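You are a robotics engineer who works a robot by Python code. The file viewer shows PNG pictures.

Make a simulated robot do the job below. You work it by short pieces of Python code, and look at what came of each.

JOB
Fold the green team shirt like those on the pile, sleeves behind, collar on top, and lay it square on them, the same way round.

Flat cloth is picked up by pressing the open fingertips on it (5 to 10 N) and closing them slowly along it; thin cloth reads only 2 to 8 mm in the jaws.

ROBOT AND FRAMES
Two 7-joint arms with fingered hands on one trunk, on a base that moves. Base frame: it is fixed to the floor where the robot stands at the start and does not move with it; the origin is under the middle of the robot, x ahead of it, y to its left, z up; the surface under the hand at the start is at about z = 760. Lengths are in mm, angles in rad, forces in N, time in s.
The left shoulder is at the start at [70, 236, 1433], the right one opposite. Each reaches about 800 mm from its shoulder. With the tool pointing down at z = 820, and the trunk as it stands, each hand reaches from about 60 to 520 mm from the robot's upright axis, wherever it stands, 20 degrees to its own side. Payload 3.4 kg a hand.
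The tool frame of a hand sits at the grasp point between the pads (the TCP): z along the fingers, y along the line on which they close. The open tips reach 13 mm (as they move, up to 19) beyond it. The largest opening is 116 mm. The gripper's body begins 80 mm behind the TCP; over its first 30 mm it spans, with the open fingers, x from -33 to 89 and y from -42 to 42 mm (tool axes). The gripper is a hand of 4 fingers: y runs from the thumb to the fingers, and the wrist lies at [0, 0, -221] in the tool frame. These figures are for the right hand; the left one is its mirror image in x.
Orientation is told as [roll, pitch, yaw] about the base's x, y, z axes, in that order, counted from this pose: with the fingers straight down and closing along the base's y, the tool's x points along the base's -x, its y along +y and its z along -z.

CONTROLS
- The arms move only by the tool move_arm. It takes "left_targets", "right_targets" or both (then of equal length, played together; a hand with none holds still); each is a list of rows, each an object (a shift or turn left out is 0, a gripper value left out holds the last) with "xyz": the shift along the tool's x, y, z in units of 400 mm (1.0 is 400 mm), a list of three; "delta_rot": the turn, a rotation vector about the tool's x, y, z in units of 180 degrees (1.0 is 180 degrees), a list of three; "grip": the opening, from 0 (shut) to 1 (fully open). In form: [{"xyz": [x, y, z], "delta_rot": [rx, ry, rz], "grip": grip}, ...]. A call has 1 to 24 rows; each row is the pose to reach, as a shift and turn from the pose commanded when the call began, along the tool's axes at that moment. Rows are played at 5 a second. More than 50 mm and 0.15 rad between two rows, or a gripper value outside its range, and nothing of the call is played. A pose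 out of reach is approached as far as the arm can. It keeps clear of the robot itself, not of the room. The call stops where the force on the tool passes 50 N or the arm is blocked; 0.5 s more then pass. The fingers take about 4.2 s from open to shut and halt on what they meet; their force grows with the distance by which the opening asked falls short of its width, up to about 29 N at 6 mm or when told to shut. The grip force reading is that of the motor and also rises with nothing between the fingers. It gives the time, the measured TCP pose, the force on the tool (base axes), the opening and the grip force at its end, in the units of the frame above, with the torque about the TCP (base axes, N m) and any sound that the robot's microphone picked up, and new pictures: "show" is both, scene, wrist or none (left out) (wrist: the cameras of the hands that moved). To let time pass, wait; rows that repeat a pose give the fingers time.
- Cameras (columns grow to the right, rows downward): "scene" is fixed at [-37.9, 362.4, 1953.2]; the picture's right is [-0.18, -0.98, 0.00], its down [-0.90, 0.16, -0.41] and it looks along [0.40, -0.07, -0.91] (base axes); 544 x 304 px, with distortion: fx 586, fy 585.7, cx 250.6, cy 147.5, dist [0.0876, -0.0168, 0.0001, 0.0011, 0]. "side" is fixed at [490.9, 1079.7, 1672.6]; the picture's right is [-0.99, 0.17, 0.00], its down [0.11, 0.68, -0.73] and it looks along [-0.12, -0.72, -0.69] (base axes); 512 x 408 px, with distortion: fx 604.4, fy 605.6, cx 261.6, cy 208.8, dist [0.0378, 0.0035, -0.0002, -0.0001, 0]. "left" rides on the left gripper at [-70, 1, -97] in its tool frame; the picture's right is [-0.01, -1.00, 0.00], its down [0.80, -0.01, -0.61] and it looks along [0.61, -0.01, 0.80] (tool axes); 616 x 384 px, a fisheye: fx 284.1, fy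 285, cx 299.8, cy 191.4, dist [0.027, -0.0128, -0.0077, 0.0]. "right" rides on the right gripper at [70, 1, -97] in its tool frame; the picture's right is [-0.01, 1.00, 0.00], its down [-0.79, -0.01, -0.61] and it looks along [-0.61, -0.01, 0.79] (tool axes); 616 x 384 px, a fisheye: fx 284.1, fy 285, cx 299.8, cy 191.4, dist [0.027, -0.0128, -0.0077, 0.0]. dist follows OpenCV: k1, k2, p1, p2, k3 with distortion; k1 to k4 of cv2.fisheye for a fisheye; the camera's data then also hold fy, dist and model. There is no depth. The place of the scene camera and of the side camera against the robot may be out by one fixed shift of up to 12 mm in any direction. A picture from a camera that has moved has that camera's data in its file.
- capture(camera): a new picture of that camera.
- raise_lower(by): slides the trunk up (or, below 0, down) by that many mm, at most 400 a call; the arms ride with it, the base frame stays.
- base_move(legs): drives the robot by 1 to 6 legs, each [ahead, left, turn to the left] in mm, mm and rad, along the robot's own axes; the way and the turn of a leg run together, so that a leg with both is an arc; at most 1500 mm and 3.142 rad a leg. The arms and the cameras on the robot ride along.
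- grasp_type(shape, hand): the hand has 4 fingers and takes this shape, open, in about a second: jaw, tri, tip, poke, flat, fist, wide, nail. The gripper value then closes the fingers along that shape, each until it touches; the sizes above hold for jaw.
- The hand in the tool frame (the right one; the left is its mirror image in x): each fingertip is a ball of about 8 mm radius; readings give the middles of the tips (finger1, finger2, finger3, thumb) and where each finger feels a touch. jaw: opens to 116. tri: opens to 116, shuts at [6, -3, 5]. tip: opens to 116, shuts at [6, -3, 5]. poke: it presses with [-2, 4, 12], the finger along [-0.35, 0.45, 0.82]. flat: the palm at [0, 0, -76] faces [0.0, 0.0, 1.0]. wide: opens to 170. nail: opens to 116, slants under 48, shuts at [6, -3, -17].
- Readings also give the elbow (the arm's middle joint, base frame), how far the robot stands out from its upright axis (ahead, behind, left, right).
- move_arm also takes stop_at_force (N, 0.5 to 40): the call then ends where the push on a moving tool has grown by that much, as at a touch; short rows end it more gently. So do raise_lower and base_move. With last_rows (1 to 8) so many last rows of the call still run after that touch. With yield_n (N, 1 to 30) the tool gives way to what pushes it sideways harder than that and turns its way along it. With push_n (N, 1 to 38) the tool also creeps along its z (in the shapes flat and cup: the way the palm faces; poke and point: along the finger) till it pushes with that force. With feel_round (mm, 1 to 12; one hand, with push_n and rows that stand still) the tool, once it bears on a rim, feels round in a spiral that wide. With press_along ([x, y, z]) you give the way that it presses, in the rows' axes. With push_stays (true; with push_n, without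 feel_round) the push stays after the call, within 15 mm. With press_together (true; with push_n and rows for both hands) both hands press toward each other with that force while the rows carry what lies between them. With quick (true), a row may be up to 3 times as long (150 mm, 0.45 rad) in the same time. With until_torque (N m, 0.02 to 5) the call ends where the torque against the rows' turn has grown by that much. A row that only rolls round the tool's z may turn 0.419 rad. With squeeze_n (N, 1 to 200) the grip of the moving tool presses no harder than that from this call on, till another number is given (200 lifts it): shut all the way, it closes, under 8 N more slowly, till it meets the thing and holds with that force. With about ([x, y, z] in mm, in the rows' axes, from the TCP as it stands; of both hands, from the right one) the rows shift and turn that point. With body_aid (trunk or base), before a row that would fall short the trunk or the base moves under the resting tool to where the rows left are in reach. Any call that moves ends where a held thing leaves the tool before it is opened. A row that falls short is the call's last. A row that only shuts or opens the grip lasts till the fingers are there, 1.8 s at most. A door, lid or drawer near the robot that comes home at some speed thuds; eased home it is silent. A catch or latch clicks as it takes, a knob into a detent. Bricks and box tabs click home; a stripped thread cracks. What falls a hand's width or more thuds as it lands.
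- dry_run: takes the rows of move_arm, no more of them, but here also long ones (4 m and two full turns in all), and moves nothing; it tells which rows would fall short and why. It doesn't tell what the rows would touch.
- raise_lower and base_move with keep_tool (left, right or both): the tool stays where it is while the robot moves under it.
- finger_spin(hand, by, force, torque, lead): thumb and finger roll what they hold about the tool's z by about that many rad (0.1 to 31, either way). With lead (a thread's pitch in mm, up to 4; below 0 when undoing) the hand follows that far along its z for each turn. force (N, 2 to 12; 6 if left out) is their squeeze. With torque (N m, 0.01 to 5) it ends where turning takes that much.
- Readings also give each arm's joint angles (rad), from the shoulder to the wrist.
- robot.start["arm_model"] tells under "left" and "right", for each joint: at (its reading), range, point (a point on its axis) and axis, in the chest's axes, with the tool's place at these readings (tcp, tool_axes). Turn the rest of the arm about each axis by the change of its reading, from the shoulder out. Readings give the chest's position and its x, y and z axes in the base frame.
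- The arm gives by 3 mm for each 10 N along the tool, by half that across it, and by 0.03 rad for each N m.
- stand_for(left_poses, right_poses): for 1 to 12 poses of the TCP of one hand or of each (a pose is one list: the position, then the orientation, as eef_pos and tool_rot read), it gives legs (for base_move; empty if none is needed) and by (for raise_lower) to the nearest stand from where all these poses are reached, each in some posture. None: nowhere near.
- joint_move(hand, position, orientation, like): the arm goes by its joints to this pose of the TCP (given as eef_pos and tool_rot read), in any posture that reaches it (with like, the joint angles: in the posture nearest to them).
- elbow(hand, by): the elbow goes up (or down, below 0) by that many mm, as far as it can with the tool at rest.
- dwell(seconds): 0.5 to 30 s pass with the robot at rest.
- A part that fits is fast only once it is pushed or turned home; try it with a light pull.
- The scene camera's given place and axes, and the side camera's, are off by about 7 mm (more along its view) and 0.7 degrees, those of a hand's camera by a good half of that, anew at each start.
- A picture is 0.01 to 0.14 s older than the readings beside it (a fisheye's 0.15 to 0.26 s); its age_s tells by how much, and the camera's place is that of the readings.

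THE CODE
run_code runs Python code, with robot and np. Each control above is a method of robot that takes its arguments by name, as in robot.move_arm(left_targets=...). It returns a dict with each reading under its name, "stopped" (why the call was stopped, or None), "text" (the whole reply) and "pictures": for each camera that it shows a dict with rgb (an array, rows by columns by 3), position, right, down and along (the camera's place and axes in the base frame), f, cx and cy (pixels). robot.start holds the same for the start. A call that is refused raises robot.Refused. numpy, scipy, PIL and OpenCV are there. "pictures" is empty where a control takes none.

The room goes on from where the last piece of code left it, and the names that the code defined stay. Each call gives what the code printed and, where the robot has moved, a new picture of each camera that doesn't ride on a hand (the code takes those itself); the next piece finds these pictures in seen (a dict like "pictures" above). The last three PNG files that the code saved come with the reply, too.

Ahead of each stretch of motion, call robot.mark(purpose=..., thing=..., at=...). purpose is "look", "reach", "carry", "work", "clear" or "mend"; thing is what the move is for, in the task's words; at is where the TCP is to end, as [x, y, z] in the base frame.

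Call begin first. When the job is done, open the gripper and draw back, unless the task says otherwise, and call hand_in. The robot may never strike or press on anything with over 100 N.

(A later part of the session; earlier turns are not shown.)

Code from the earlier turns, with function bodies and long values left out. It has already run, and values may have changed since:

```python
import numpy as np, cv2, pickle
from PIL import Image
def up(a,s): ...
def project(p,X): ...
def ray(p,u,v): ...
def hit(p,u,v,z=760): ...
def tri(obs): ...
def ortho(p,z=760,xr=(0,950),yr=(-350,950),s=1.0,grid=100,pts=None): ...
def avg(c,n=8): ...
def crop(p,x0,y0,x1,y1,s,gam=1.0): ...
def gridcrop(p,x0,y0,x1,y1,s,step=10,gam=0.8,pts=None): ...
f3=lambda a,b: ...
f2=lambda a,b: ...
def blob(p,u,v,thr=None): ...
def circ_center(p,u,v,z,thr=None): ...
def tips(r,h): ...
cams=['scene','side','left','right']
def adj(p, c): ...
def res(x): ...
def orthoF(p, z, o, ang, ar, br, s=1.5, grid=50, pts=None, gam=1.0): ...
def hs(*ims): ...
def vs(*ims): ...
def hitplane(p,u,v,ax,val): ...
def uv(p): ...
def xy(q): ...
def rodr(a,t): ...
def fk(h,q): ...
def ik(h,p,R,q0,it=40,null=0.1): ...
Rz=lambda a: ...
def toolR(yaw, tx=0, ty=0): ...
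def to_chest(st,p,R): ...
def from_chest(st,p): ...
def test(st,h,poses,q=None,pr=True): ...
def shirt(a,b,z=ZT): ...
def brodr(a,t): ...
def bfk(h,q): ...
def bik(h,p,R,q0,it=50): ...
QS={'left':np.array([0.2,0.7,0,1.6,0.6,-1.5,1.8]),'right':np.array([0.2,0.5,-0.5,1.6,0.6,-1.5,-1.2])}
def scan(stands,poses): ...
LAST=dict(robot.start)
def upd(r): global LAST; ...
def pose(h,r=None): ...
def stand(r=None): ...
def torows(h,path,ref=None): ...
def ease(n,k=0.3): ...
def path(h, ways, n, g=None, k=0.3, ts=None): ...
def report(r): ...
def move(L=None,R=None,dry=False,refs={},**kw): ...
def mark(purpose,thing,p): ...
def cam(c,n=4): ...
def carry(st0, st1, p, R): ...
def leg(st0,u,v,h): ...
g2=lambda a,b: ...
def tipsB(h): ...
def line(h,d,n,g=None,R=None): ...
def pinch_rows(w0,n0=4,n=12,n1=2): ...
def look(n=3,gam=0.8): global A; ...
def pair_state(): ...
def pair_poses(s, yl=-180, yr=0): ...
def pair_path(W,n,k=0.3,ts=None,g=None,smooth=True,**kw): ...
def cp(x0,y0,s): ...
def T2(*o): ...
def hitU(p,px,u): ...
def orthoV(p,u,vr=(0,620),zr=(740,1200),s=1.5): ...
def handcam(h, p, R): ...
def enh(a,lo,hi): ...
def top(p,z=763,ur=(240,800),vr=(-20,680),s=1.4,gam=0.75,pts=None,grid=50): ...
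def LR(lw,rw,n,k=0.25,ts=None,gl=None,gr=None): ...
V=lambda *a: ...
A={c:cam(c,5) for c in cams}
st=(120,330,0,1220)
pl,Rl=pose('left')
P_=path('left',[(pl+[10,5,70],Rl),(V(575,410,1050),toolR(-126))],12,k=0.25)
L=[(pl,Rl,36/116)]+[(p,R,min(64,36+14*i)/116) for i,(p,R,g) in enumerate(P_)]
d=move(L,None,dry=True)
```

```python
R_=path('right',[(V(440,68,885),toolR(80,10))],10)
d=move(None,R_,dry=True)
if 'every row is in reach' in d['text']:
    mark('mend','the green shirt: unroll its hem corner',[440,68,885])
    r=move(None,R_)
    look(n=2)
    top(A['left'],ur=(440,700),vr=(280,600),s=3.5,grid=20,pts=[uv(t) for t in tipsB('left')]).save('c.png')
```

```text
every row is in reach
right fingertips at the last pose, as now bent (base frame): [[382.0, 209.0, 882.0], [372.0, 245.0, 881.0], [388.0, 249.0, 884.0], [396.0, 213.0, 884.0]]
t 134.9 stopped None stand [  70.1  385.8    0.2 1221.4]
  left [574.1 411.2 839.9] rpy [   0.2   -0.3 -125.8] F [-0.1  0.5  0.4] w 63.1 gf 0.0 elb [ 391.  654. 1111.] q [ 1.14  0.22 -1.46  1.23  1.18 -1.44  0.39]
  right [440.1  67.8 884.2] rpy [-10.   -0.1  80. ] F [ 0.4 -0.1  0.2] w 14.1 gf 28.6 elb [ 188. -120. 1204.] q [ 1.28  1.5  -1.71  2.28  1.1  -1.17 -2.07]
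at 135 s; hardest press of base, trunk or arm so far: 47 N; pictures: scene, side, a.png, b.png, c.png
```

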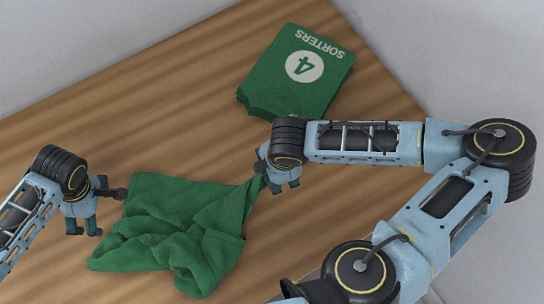

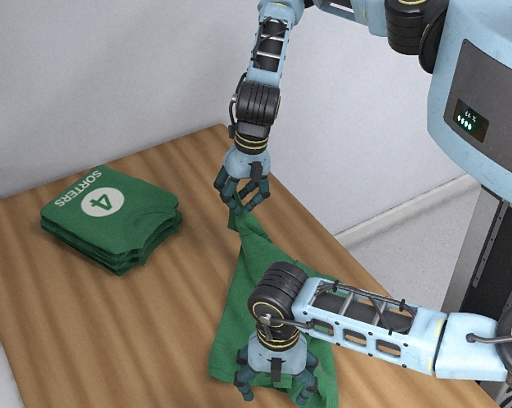

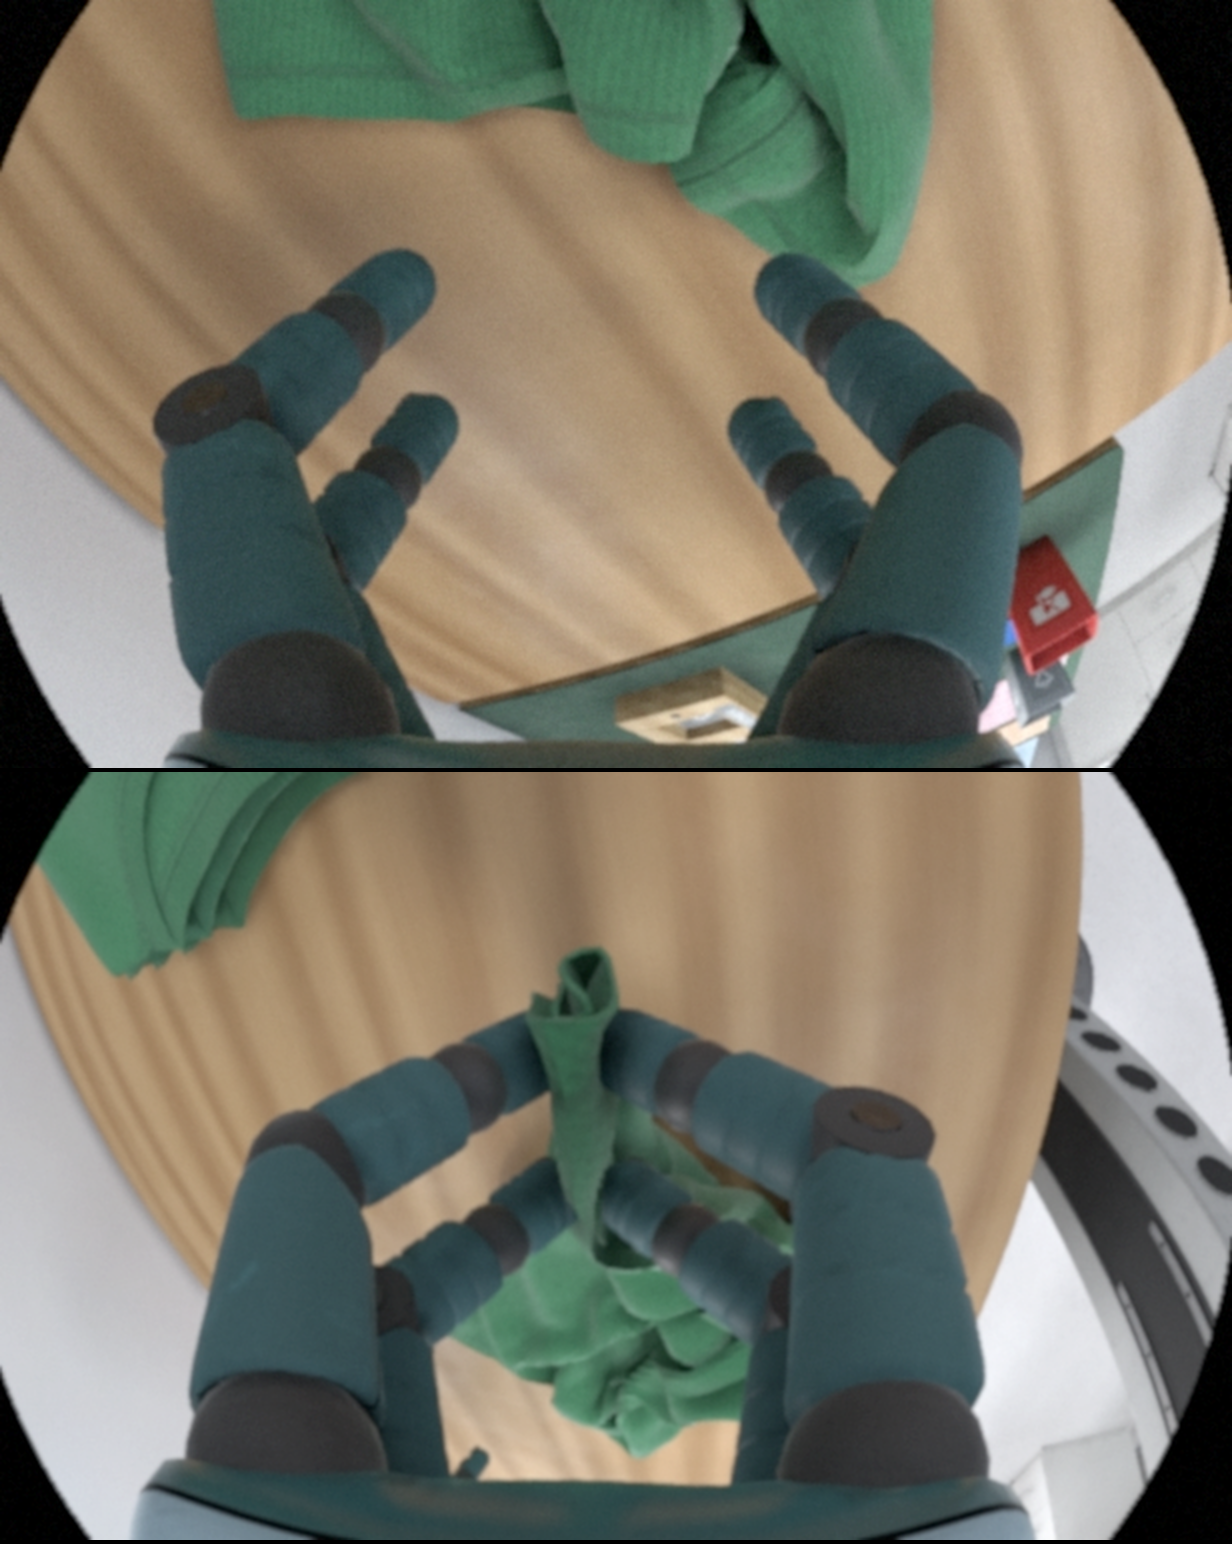

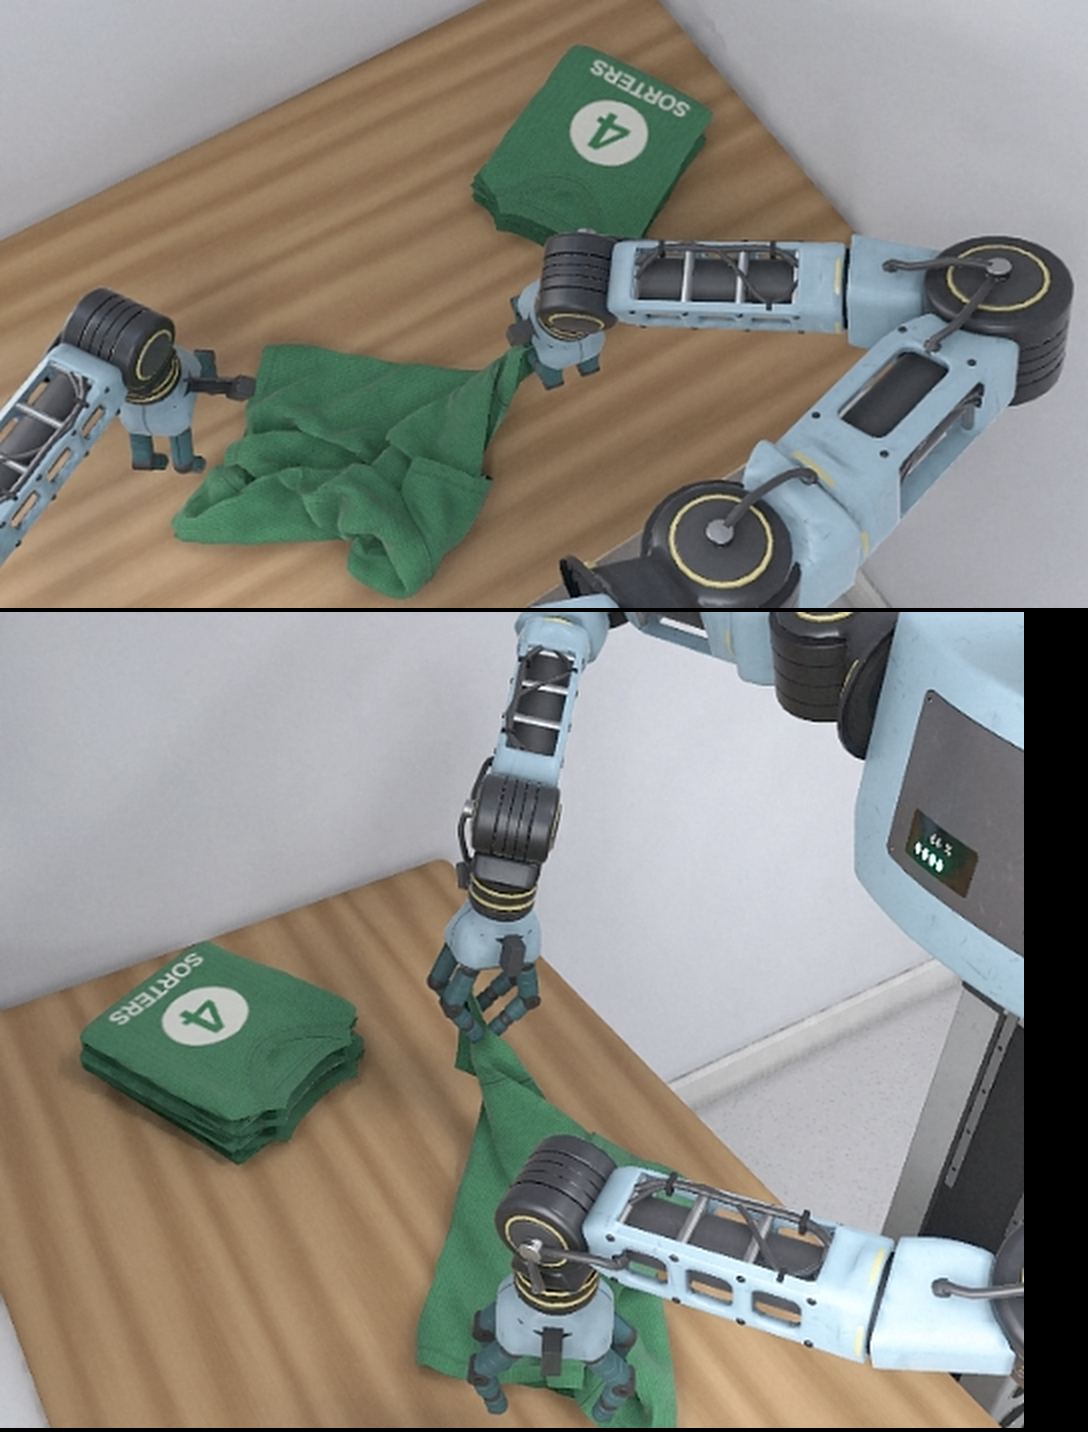

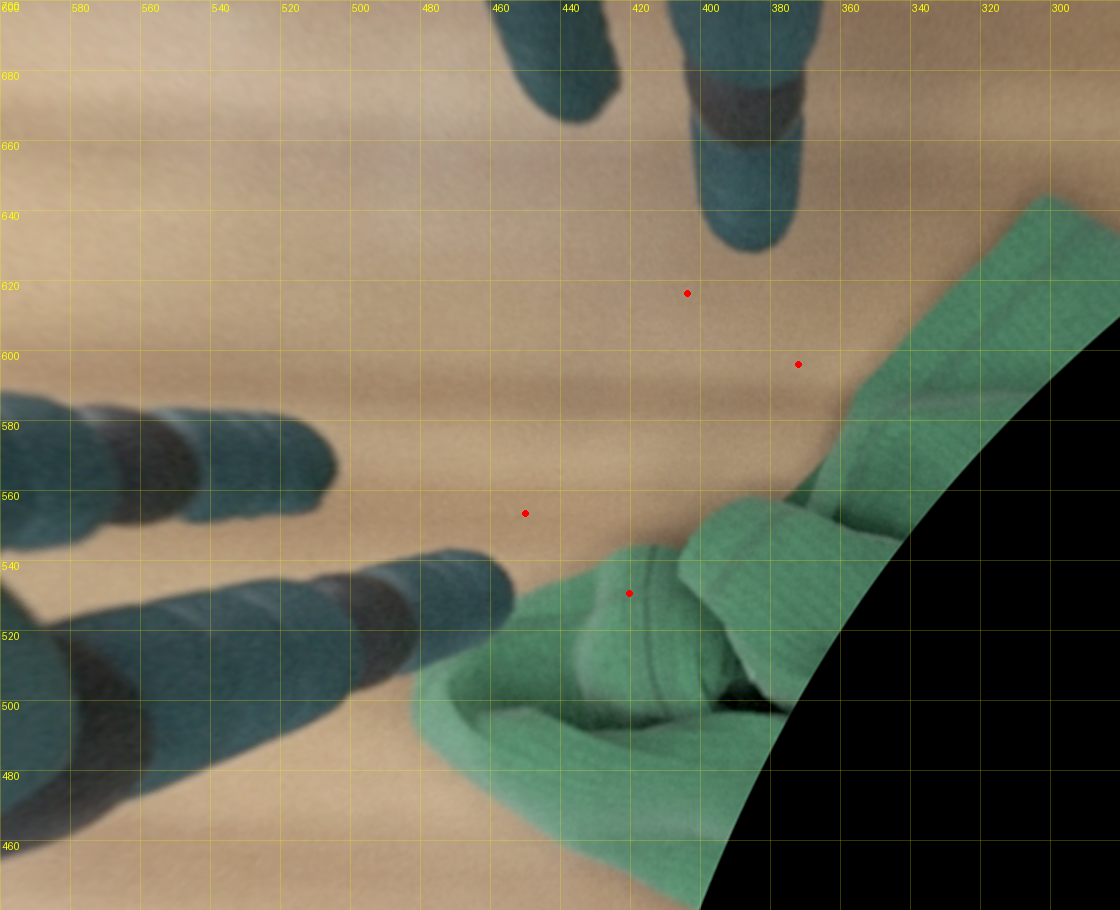

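```python
mark('mend','the green shirt, its right hem corner',[604,300,776])
r=upd(robot.base_move(legs=[leg(stand(),101,345,-8)],keep_tool='right'));report(r)
if not r['stopped']:
    L=path('left',[(V(604,301,794),toolR(-128))],5,g=52)
    L=[(p,R,52/116) for p,R,g in L]
    r=move(L,None)
    A={c:cam(c,2) for c in cams}
    hs(top(A['left'],z=765,ur=(520,700),vr=(210,400),s=4,grid=20,pts=[uv(t) for t in tipsB('left')]),crop(A['left'],110,0,500,384,2)).save('a.png')
```

```text
t 137.2 stopped None stand [  99.5  341.5   -8.3 1221.4]
  left [603.6 297.2 839.7] rpy [   0.2   -0.3 -134.1] F [0.  0.3 0.7] w 63.1 gf 0.1 elb [ 457.  564. 1111.] q [ 1.14  0.22 -1.46  1.23  1.18 -1.44  0.39]
  right [440.1  67.7 884.4] rpy [-9.9 -0.2 80.1] F [ 0.1 -0.5  0. ] w 14.1 gf 28.7 elb [ 219. -158. 1180.] q [ 1.25  1.21 -1.68  2.31  1.04 -1.28 -1.92]
t 138.9 stopped None stand [  99.5  341.5   -8.3 1221.4]
  left [603.6 301.2 794.4] rpy [   0.     0.1 -128. ] F [0.4 0.2 1.1] w 51.3 gf 0.0 elb [ 447.  554. 1093.] q [ 1.07  0.18 -1.48  1.12  1.12 -1.36  0.45]
  right [439.8  67.8 884.6] rpy [-9.9 -0.2 80.1] F [-0.1 -0.5  0. ] w 14.1 gf 28.6 elb [ 219. -158. 1180.] q [ 1.25  1.21 -1.68  2.31  1.04 -1.28 -1.92]
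at 140 s; hardest press of base, trunk or arm so far: 47 N; pictures: scene, side, a.png
```

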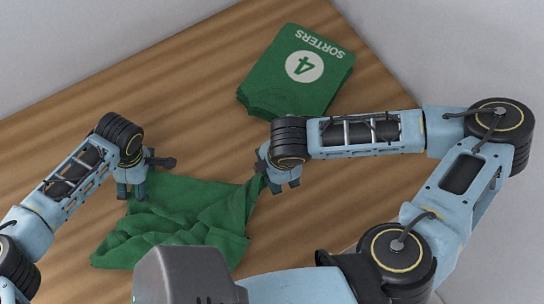

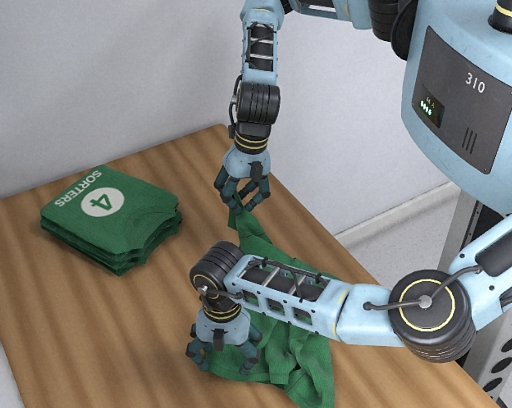

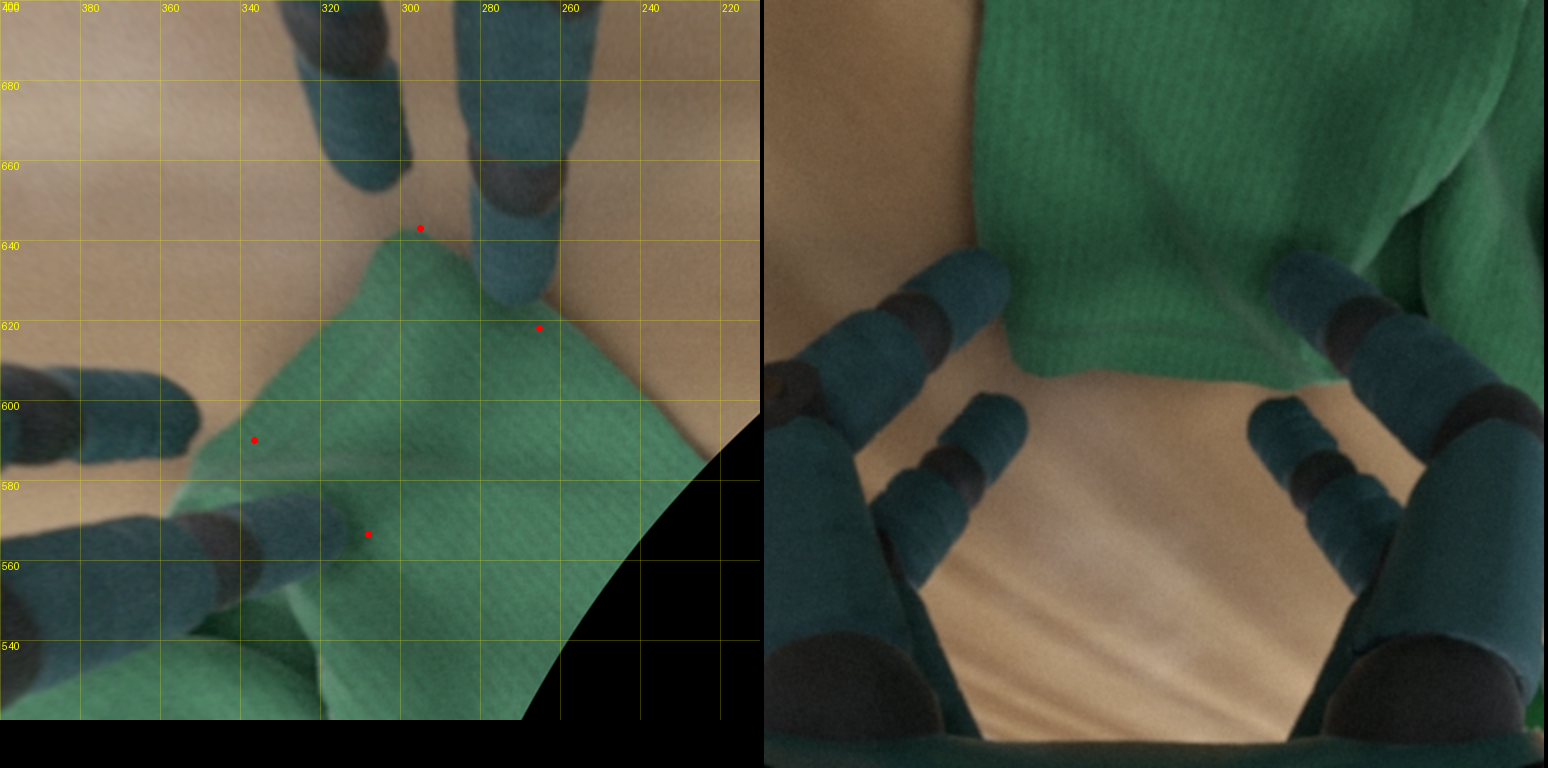

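```python
r=move(path('left',[(V(605,295,776.5),toolR(-128))],4),None)
rows=pinch_rows(52,n0=5,n=10,n1=1)
r=upd(robot.move_arm(left_targets=rows,push_n=9));report(r);print(r['left_fingertips'])
p=cam('left',2);Image.fromarray(crop(p,130,0,470,340,3,0.7)).save('a.png')
```

```text
t 141.1 stopped None stand [  99.5  341.5   -8.3 1221.4]
  left [605.4 294.9 776.5] rpy [  -0.1    0.1 -128. ] F [0.1 0.1 0.7] w 51.3 gf 0.1 elb [ 442.  540. 1087.] q [ 1.05  0.12 -1.48  1.02  1.11 -1.32  0.41]
  right [439.8  67.8 884.5] rpy [-9.9 -0.2 80.1] F [-0.1 -0.4  0.1] w 14.1 gf 29.0 elb [ 219. -158. 1180.] q [ 1.25  1.21 -1.68  2.31  1.04 -1.28 -1.92]
t 147.2 stopped None stand [  99.5  341.5   -8.3 1221.5]
  left [604.8 294.9 771.9] rpy [  -0.1   -0.2 -128. ] F [-1.8  1.1  8.9] w 13.3 gf 28.5 elb [ 440.  537. 1084.] q [ 1.04  0.11 -1.48  0.99  1.11 -1.31  0.4 ]
  right [439.3  67.9 884.8] rpy [-9.9 -0.2 80.1] F [-0.3 -0.4 -0.1] w 14.1 gf 29.2 elb [ 219. -157. 1180.] q [ 1.25  1.21 -1.68  2.3   1.04 -1.28 -1.92]
[[-19.5, 7.2, 2.4], [18.6, 4.9, 0.9], [18.5, -4.1, 2.1], [-18.4, -10.1, 2.2]]
at 147 s; hardest press of base, trunk or arm so far: 47 N; pictures: scene, side, a.png
```

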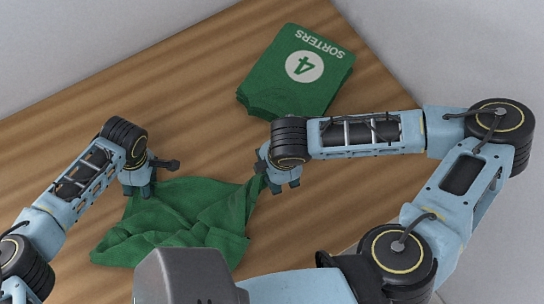

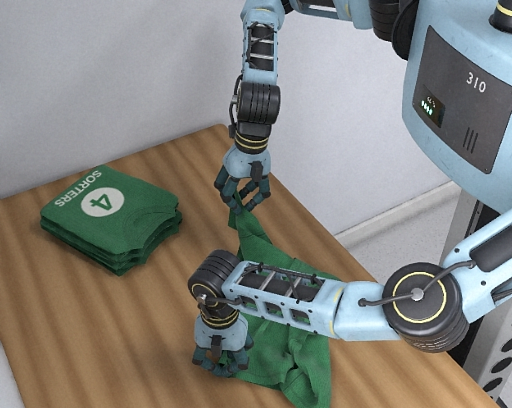

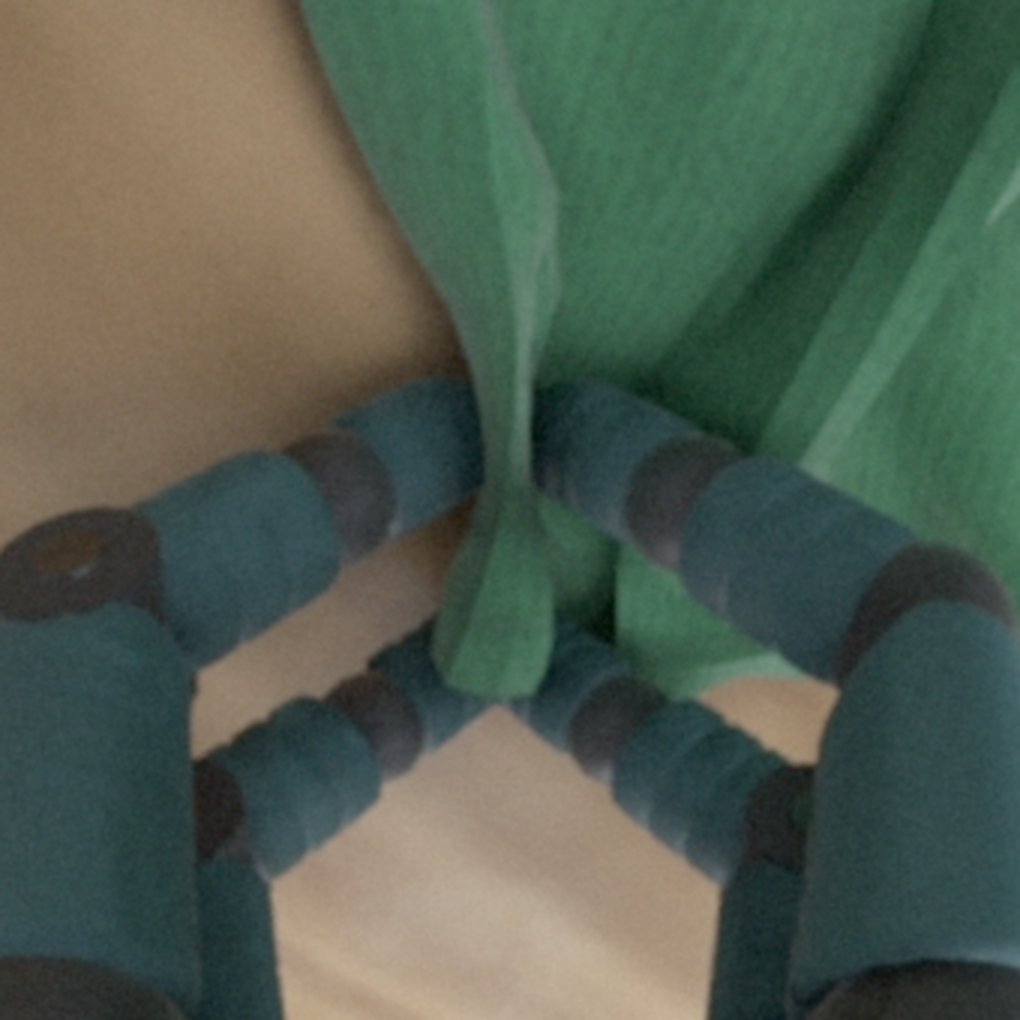

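```python
R_=path('right',[(V(432,40,830),toolR(108,5)),(V(432,28,783),toolR(125,0))],9)
p,R,_=R_[-1]
R_+= [(p,R,36/116)]
R_+= [(p+V(0,0,15),R,50/116),(p+V(0,0,40),R,56/116)]
d=move(None,R_,dry=True)
if 'every row is in reach' in d['text']:
    mark('mend','the green shirt, its right sleeve',p)
    r=move(None,R_)
    A={c:cam(c,2) for c in cams}
    hs(top(A['right'],z=765,ur=(320,560),vr=(-60,200),s=3,grid=20,pts=[uv(t) for t in tipsB('right')]),crop(A['right'],110,0,500,384,2)).save('a.png')
    vs(crop(A['scene'],140,110,340,290,4,0.7),crop(A['side'],180,170,380,330,4,0.8)).save('b.png')
```

```text
every row is in reach
right fingertips at the last pose, as now bent (base frame): [[403.0, 173.0, 822.0], [371.0, 192.0, 821.0], [380.0, 207.0, 820.0], [411.0, 187.0, 821.0]]
t 150.9 stopped None stand [  99.5  341.5   -8.3 1221.5]
  left [604.8 294.9 771.9] rpy [  -0.1   -0.3 -128. ] F [-2.   1.   9.8] w 13.3 gf 29.0 elb [ 440.  537. 1084.] q [ 1.04  0.11 -1.48  0.99  1.11 -1.31  0.39]
  right [431.7  28.5 822.9] rpy [ -0.2   0.  124.9] F [-0.1  0.  -0.4] w 55.5 gf 0.1 elb [ 222. -155. 1171.] q [ 1.21  1.18 -1.76  2.05  1.18 -1.18 -2.93]
at 151 s; hardest press of base, trunk or arm so far: 47 N; pictures: scene, side, a.png, b.png
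```

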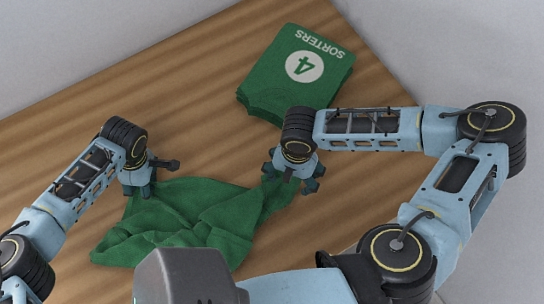

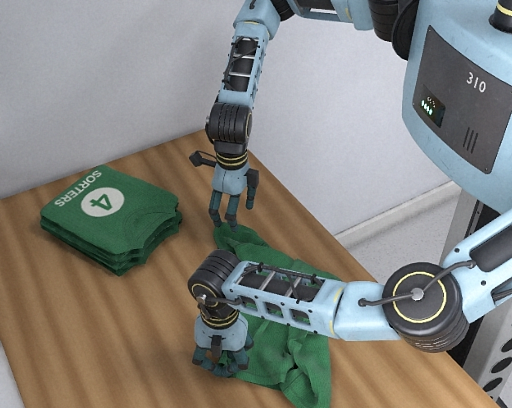

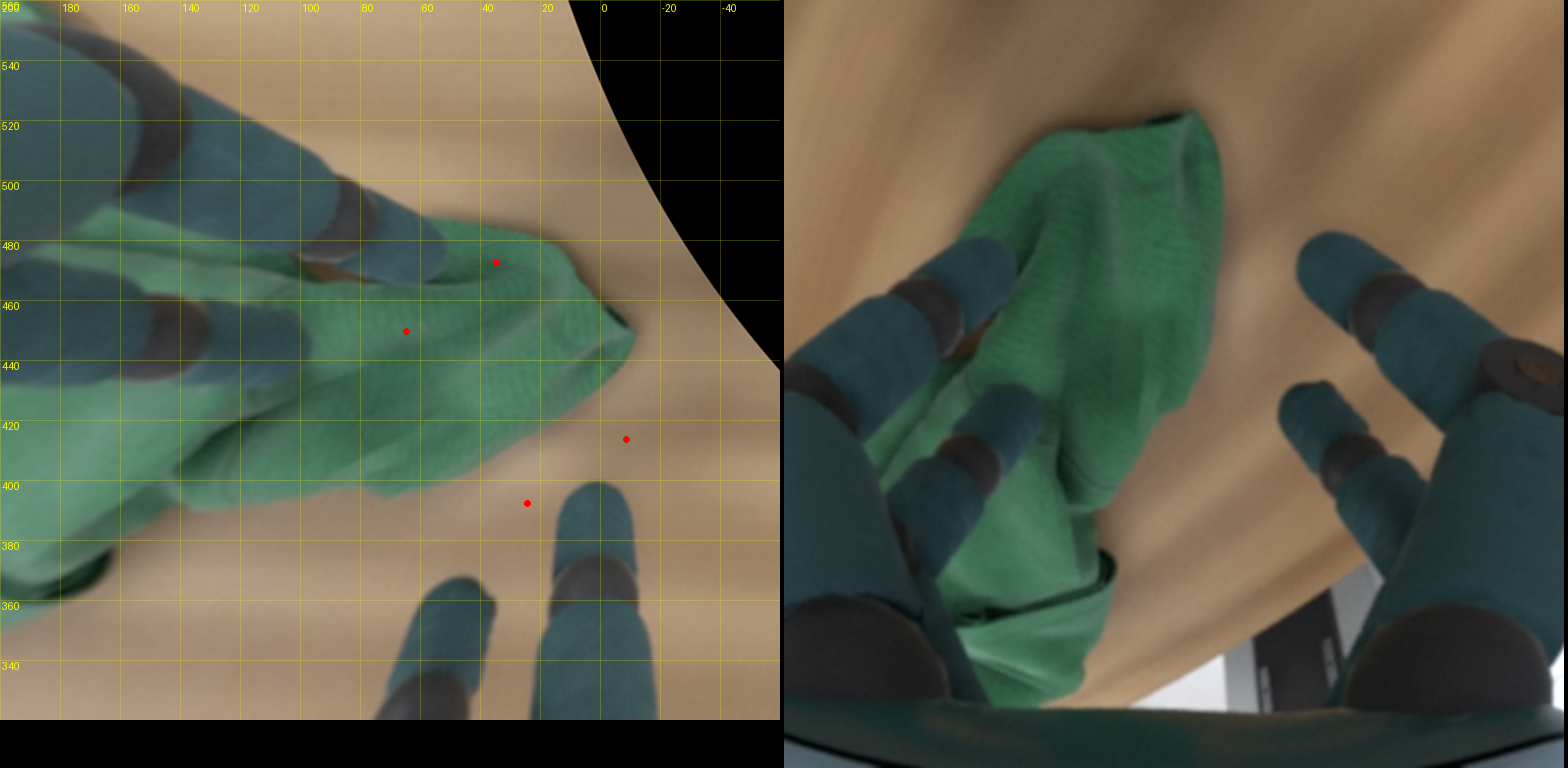

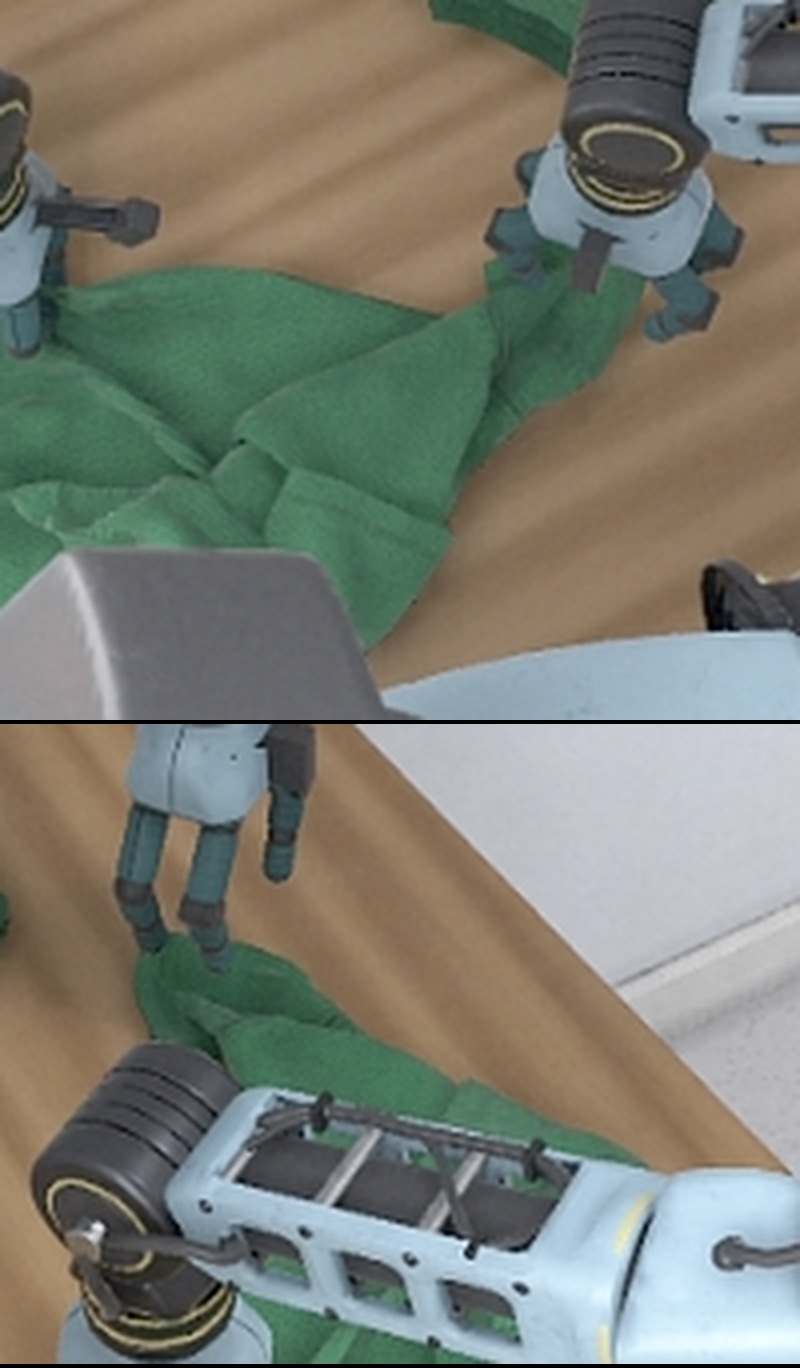

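```python
pr,Rr=pose('right');pl,Rl=pose('left')
s=ease(11,0.25)
R_=[(pr+(V(424,62,800)-pr)*np.array([t,t,t**3]),toolR(125-193*t),45/116) for t in s]
# rotation vectors beyond 180 degrees are given explicitly
rows=torows('right',R_)
for row,t in zip(rows,s): row['delta_rot']=[0.,0.,float(193*t/180)]
rows=[r_ for r_ in rows]
lrows=torows('left',[(pl+V(0,0,4*t),Rl,None) for t in s])
try:
    print(robot.dry_run(right_targets=rows,left_targets=lrows)['text'])
    r=upd(robot.move_arm(right_targets=rows,left_targets=lrows,quick=True));report(r)
    A={c:cam(c,2) for c in cams}
    hs(top(A['right'],z=767,ur=(320,560),vr=(-60,200),s=3,grid=20,pts=[uv(t) for t in tipsB('right')]),crop(A['right'],110,0,500,384,2)).save('a.png')
except robot.Refused as e: print('refused',e)
```

```text
every row is in reach
left fingertips at the last pose, as now bent (base frame): [[452.0, 480.0, 771.0], [460.0, 517.0, 772.0], [452.0, 520.0, 772.0], [436.0, 486.0, 771.0]]
right fingertips at the last pose, as now bent (base frame): [[383.0, 255.0, 795.0], [409.0, 227.0, 796.0], [359.0, 178.0, 795.0], [332.0, 204.0, 795.0]]
t 153.6 stopped None stand [  99.5  341.5   -8.3 1221. ]
  left [605.6 294.9 773. ] rpy [  -0.1    0.  -128. ] F [-0.8 -0.   1.1] w 13.3 gf 29.3 elb [ 441.  539. 1084.] q [ 1.04  0.12 -1.48  1.01  1.1  -1.32  0.41]
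  right [424.9  61.1 800. ] rpy [ -0.3   0.1 -68. ] F [-0.1 -0.1  0.4] w 44.1 gf 0.0 elb [ 229. -143. 1134.] q [ 0.96  1.09 -1.56  2.05  1.06 -1.24  0.52]
at 154 s; hardest press of base, trunk or arm so far: 47 N; pictures: scene, side, a.png
```

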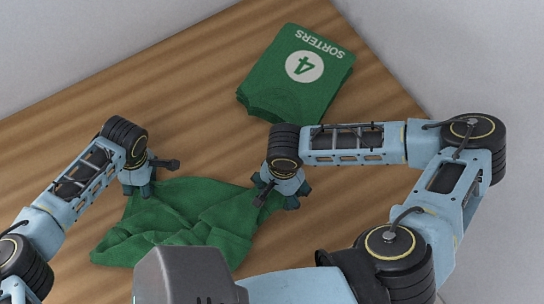

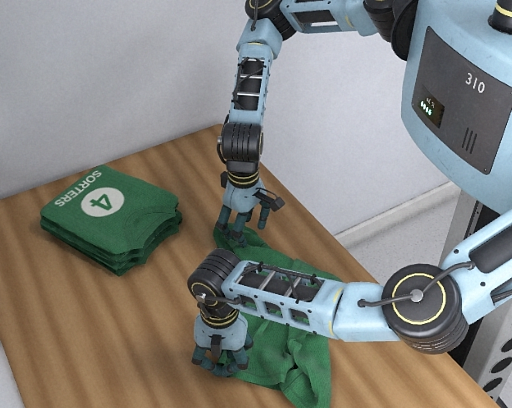

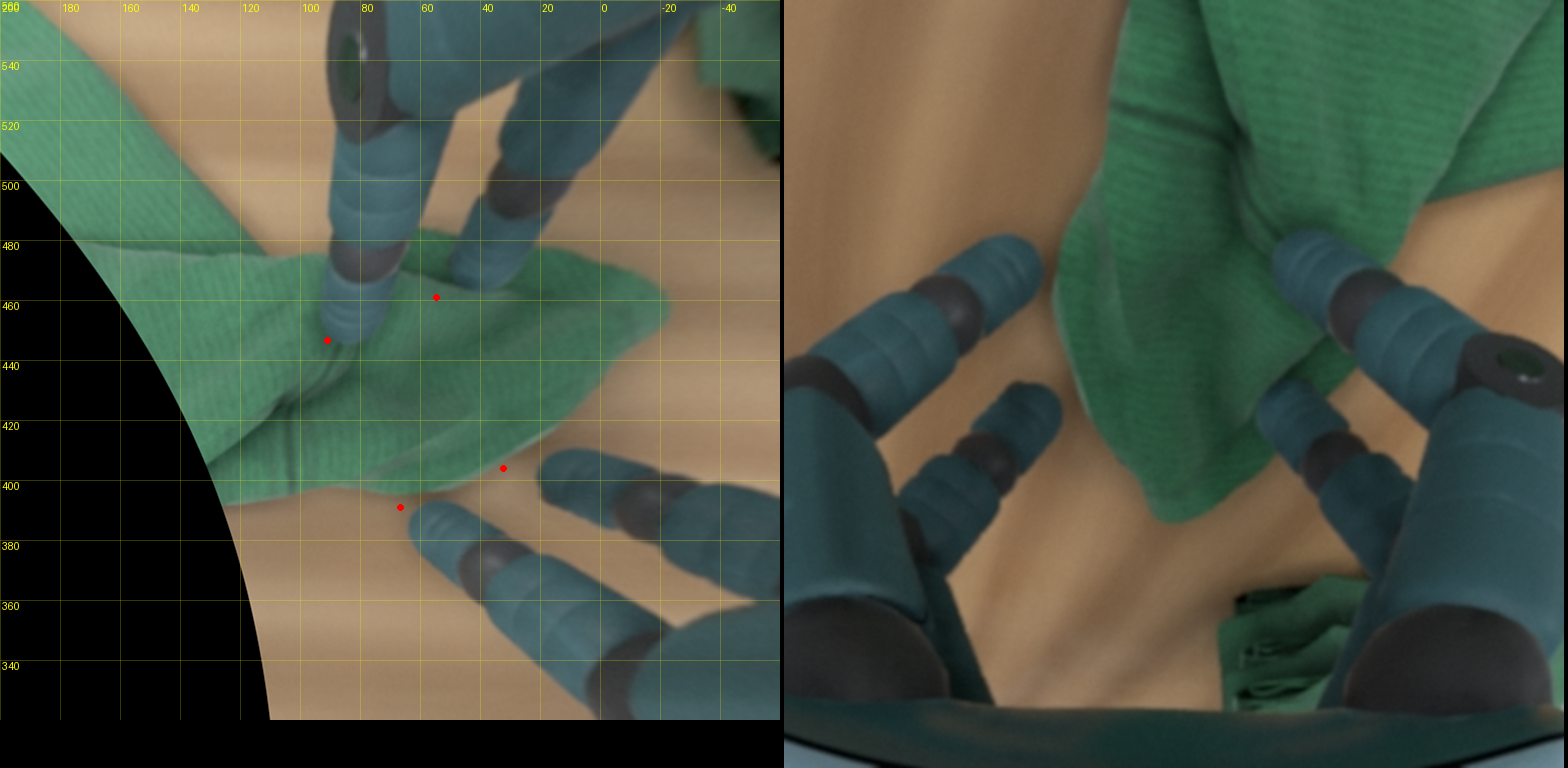

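```python
r=move(None,path('right',[(V(427,46,792),toolR(-67)),(V(427,44,777.5),toolR(-67))],5))
rows=pinch_rows(44,n0=5,n=9,n1=1)
r=upd(robot.move_arm(right_targets=rows,push_n=9));report(r);print(r['right_fingertips'])
p=cam('right',2);Image.fromarray(crop(p,130,0,470,340,3,0.7)).save('a.png')
```

```text
t 155.1 stopped None stand [  99.5  341.5   -8.3 1221.1]
  left [605.4 295.1 773.1] rpy [  -0.1    0.  -128. ] F [-0.  -0.5  0.9] w 13.3 gf 28.4 elb [ 441.  538. 1084.] q [ 1.04  0.12 -1.48  1.01  1.1  -1.32  0.41]
  right [427.1  44.2 778.4] rpy [  0.2  -0.1 -67. ] F [-0.1  0.9  2.6] w 44.1 gf 0.0 elb [ 223. -144. 1131.] q [ 0.92  1.1  -1.57  1.98  1.04 -1.18  0.45]
t 160.8 stopped None stand [  99.5  341.5   -8.3 1221. ]
  left [605.  295.3 773.1] rpy [   0.    0. -128.] F [-0.3 -0.2  1.2] w 13.3 gf 29.2 elb [ 441.  538. 1084.] q [ 1.04  0.11 -1.48  1.    1.1  -1.32  0.4 ]
  right [427.1  45.  772.2] rpy [  0.3  -0.3 -67. ] F [-0.2 -0.3  8.4] w 12.5 gf 29.4 elb [ 225. -143. 1128.] q [ 0.91  1.09 -1.57  1.96  1.02 -1.16  0.45]
[[18.8, 6.9, 1.6], [-19.2, 7.3, 1.8], [-19.1, -8.1, 2.9], [18.0, -9.5, 2.5]]
at 163 s; hardest press of base, trunk or arm so far: 47 N; pictures: scene, side, a.png
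```

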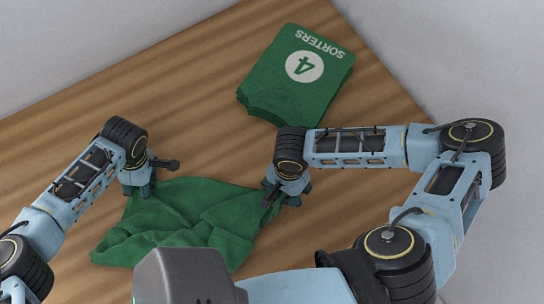

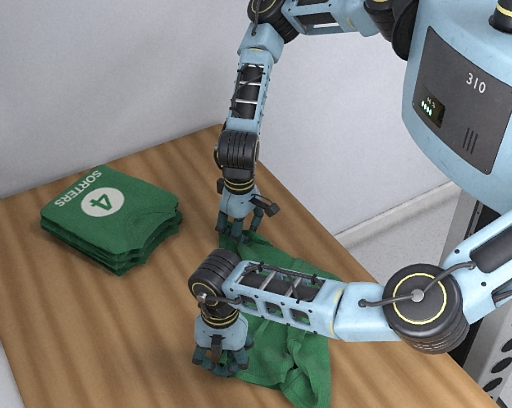

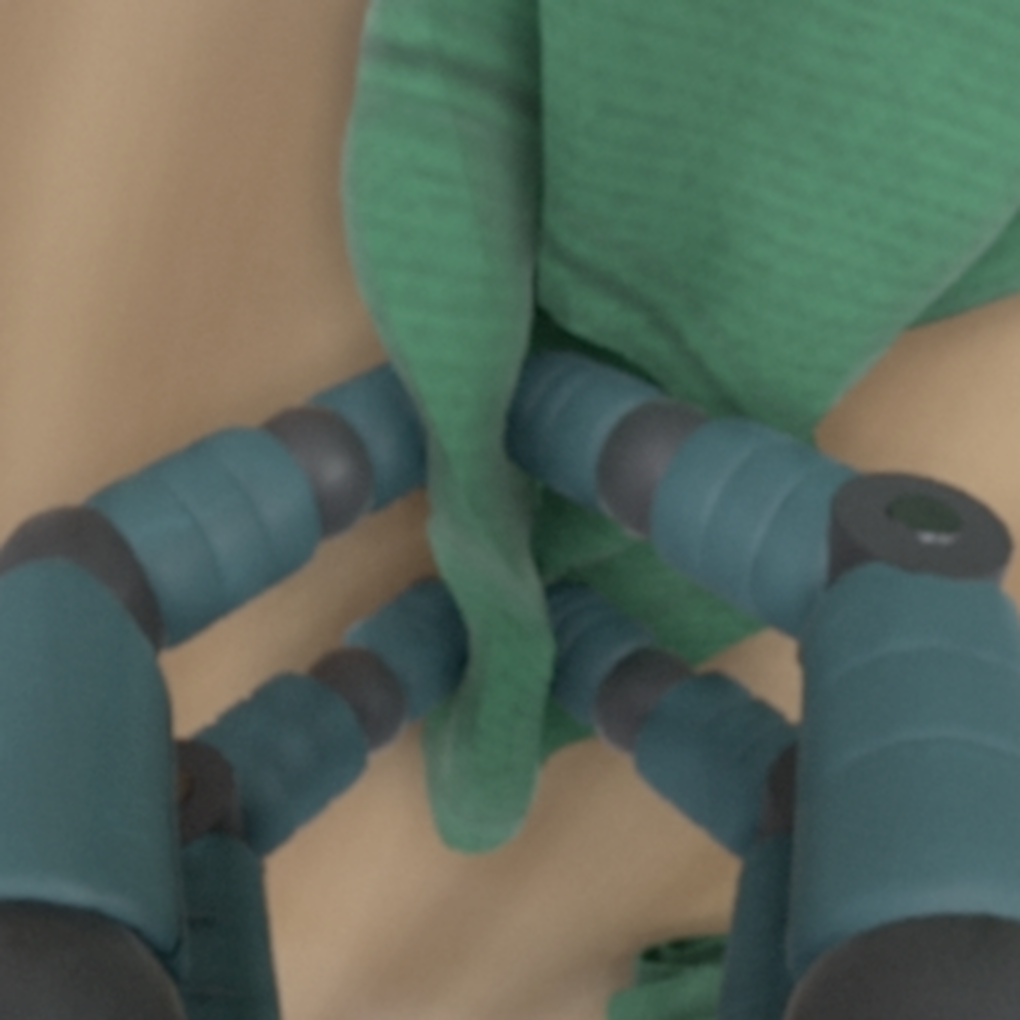

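```python
lw=[(V(600,305,810),toolR(-126)),(V(535,470,925),toolR(-105))]
rw=[(V(428,48,830),toolR(-55)),(V(455,140,995),toolR(35))]
L,R_=LR(lw,rw,17,k=0.2,ts=[0,1,5])
d=move(L,R_,dry=True)
if 'every row is in reach' in d['text']:
    mark('mend','the green shirt: hang it from its right seam',[390,565,1190])
    r=move(L,R_)
    if not r['stopped']:
        r=upd(robot.raise_lower(by=1431-stand()[3]));report(r)
    if not r['stopped']:
        r=upd(robot.base_move(legs=[leg(stand(),30,362,0)]));report(r)
    L,R_=LR([(V(400,562,1195),toolR(-90,-5))],[(V(400,212,1278),toolR(85,5))],12)
    d=move(L,R_,dry=True)
    look(n=1)
```

```text
every row is in reach
left fingertips at the last pose, as now bent (base frame): [[329.0, 618.0, 923.0], [322.0, 656.0, 923.0], [313.0, 655.0, 923.0], [312.0, 617.0, 923.0]]
right fingertips at the last pose, as now bent (base frame): [[354.0, 287.0, 991.0], [373.0, 320.0, 990.0], [388.0, 310.0, 989.0], [368.0, 279.0, 990.0]]
t 170.7 stopped None stand [  99.5  341.5   -8.3 1222.2]
  left [534.9 470.5 924.6] rpy [   0.2   -0.4 -105.1] F [ 0.2 -1.6  0.4] w 13.3 gf 29.2 elb [ 398.  746. 1141.] q [ 1.07  0.93 -1.26  2.05  1.27 -1.61  0.94]
  right [454.6 139.  991.9] rpy [ 0.2  0.  35.1] F [ 0.1  0.9 -0.9] w 12.2 gf 28.8 elb [ 295. -121. 1187.] q [ 1.35  0.91 -1.37  2.19  1.48 -1.67 -1.06]
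t 174.2 stopped None stand [  99.5  341.5   -8.3 1428.8]
  left [ 535.   470.8 1132. ] rpy [   0.1   -0.4 -105.1] F [-0.4 -0.6 -0.2] w 13.3 gf 28.3 elb [ 399.  747. 1350.] q [ 1.09  0.93 -1.27  2.05  1.28 -1.61  0.95]
  right [ 454.5  139.  1199.2] rpy [ 0.3  0.1 35.1] F [ 0.5  0.8 -1. ] w 12.2 gf 29.2 elb [ 296. -122. 1398.] q [ 1.38  0.91 -1.4   2.19  1.49 -1.65 -1.06]
t 176.7 stopped None stand [  33.7  364.5    0.1 1428.8]
  left [ 446.2  550.  1132.1] rpy [ -0.2  -0.2 -96.8] F [ 0.  -1.   0.1] w 13.3 gf 29.3 elb [ 271.  804. 1350.] q [ 1.09  0.93 -1.27  2.05  1.28 -1.61  0.95]
  right [ 414.3  210.5 1199.8] rpy [ 0.4  0.1 43.3] F [ 0.1  0.9 -0.6] w 12.2 gf 28.9 elb [ 292.  -70. 1399.] q [ 1.39  0.91 -1.4   2.19  1.5  -1.66 -1.06]
every row is in reach
left fingertips at the last pose, as now bent (base frame): [[172.0, 655.0, 1194.0], [156.0, 690.0, 1195.0], [147.0, 686.0, 1194.0], [156.0, 650.0, 1193.0]]
right fingertips at the last pose, as now bent (base frame): [[289.0, 327.0, 1277.0], [276.0, 362.0, 1276.0], [292.0, 367.0, 1276.0], [304.0, 331.0, 1278.0]]
at 181 s; hardest press of base, trunk or arm so far: 47 N; pictures: scene, side, a.png, b.png
```

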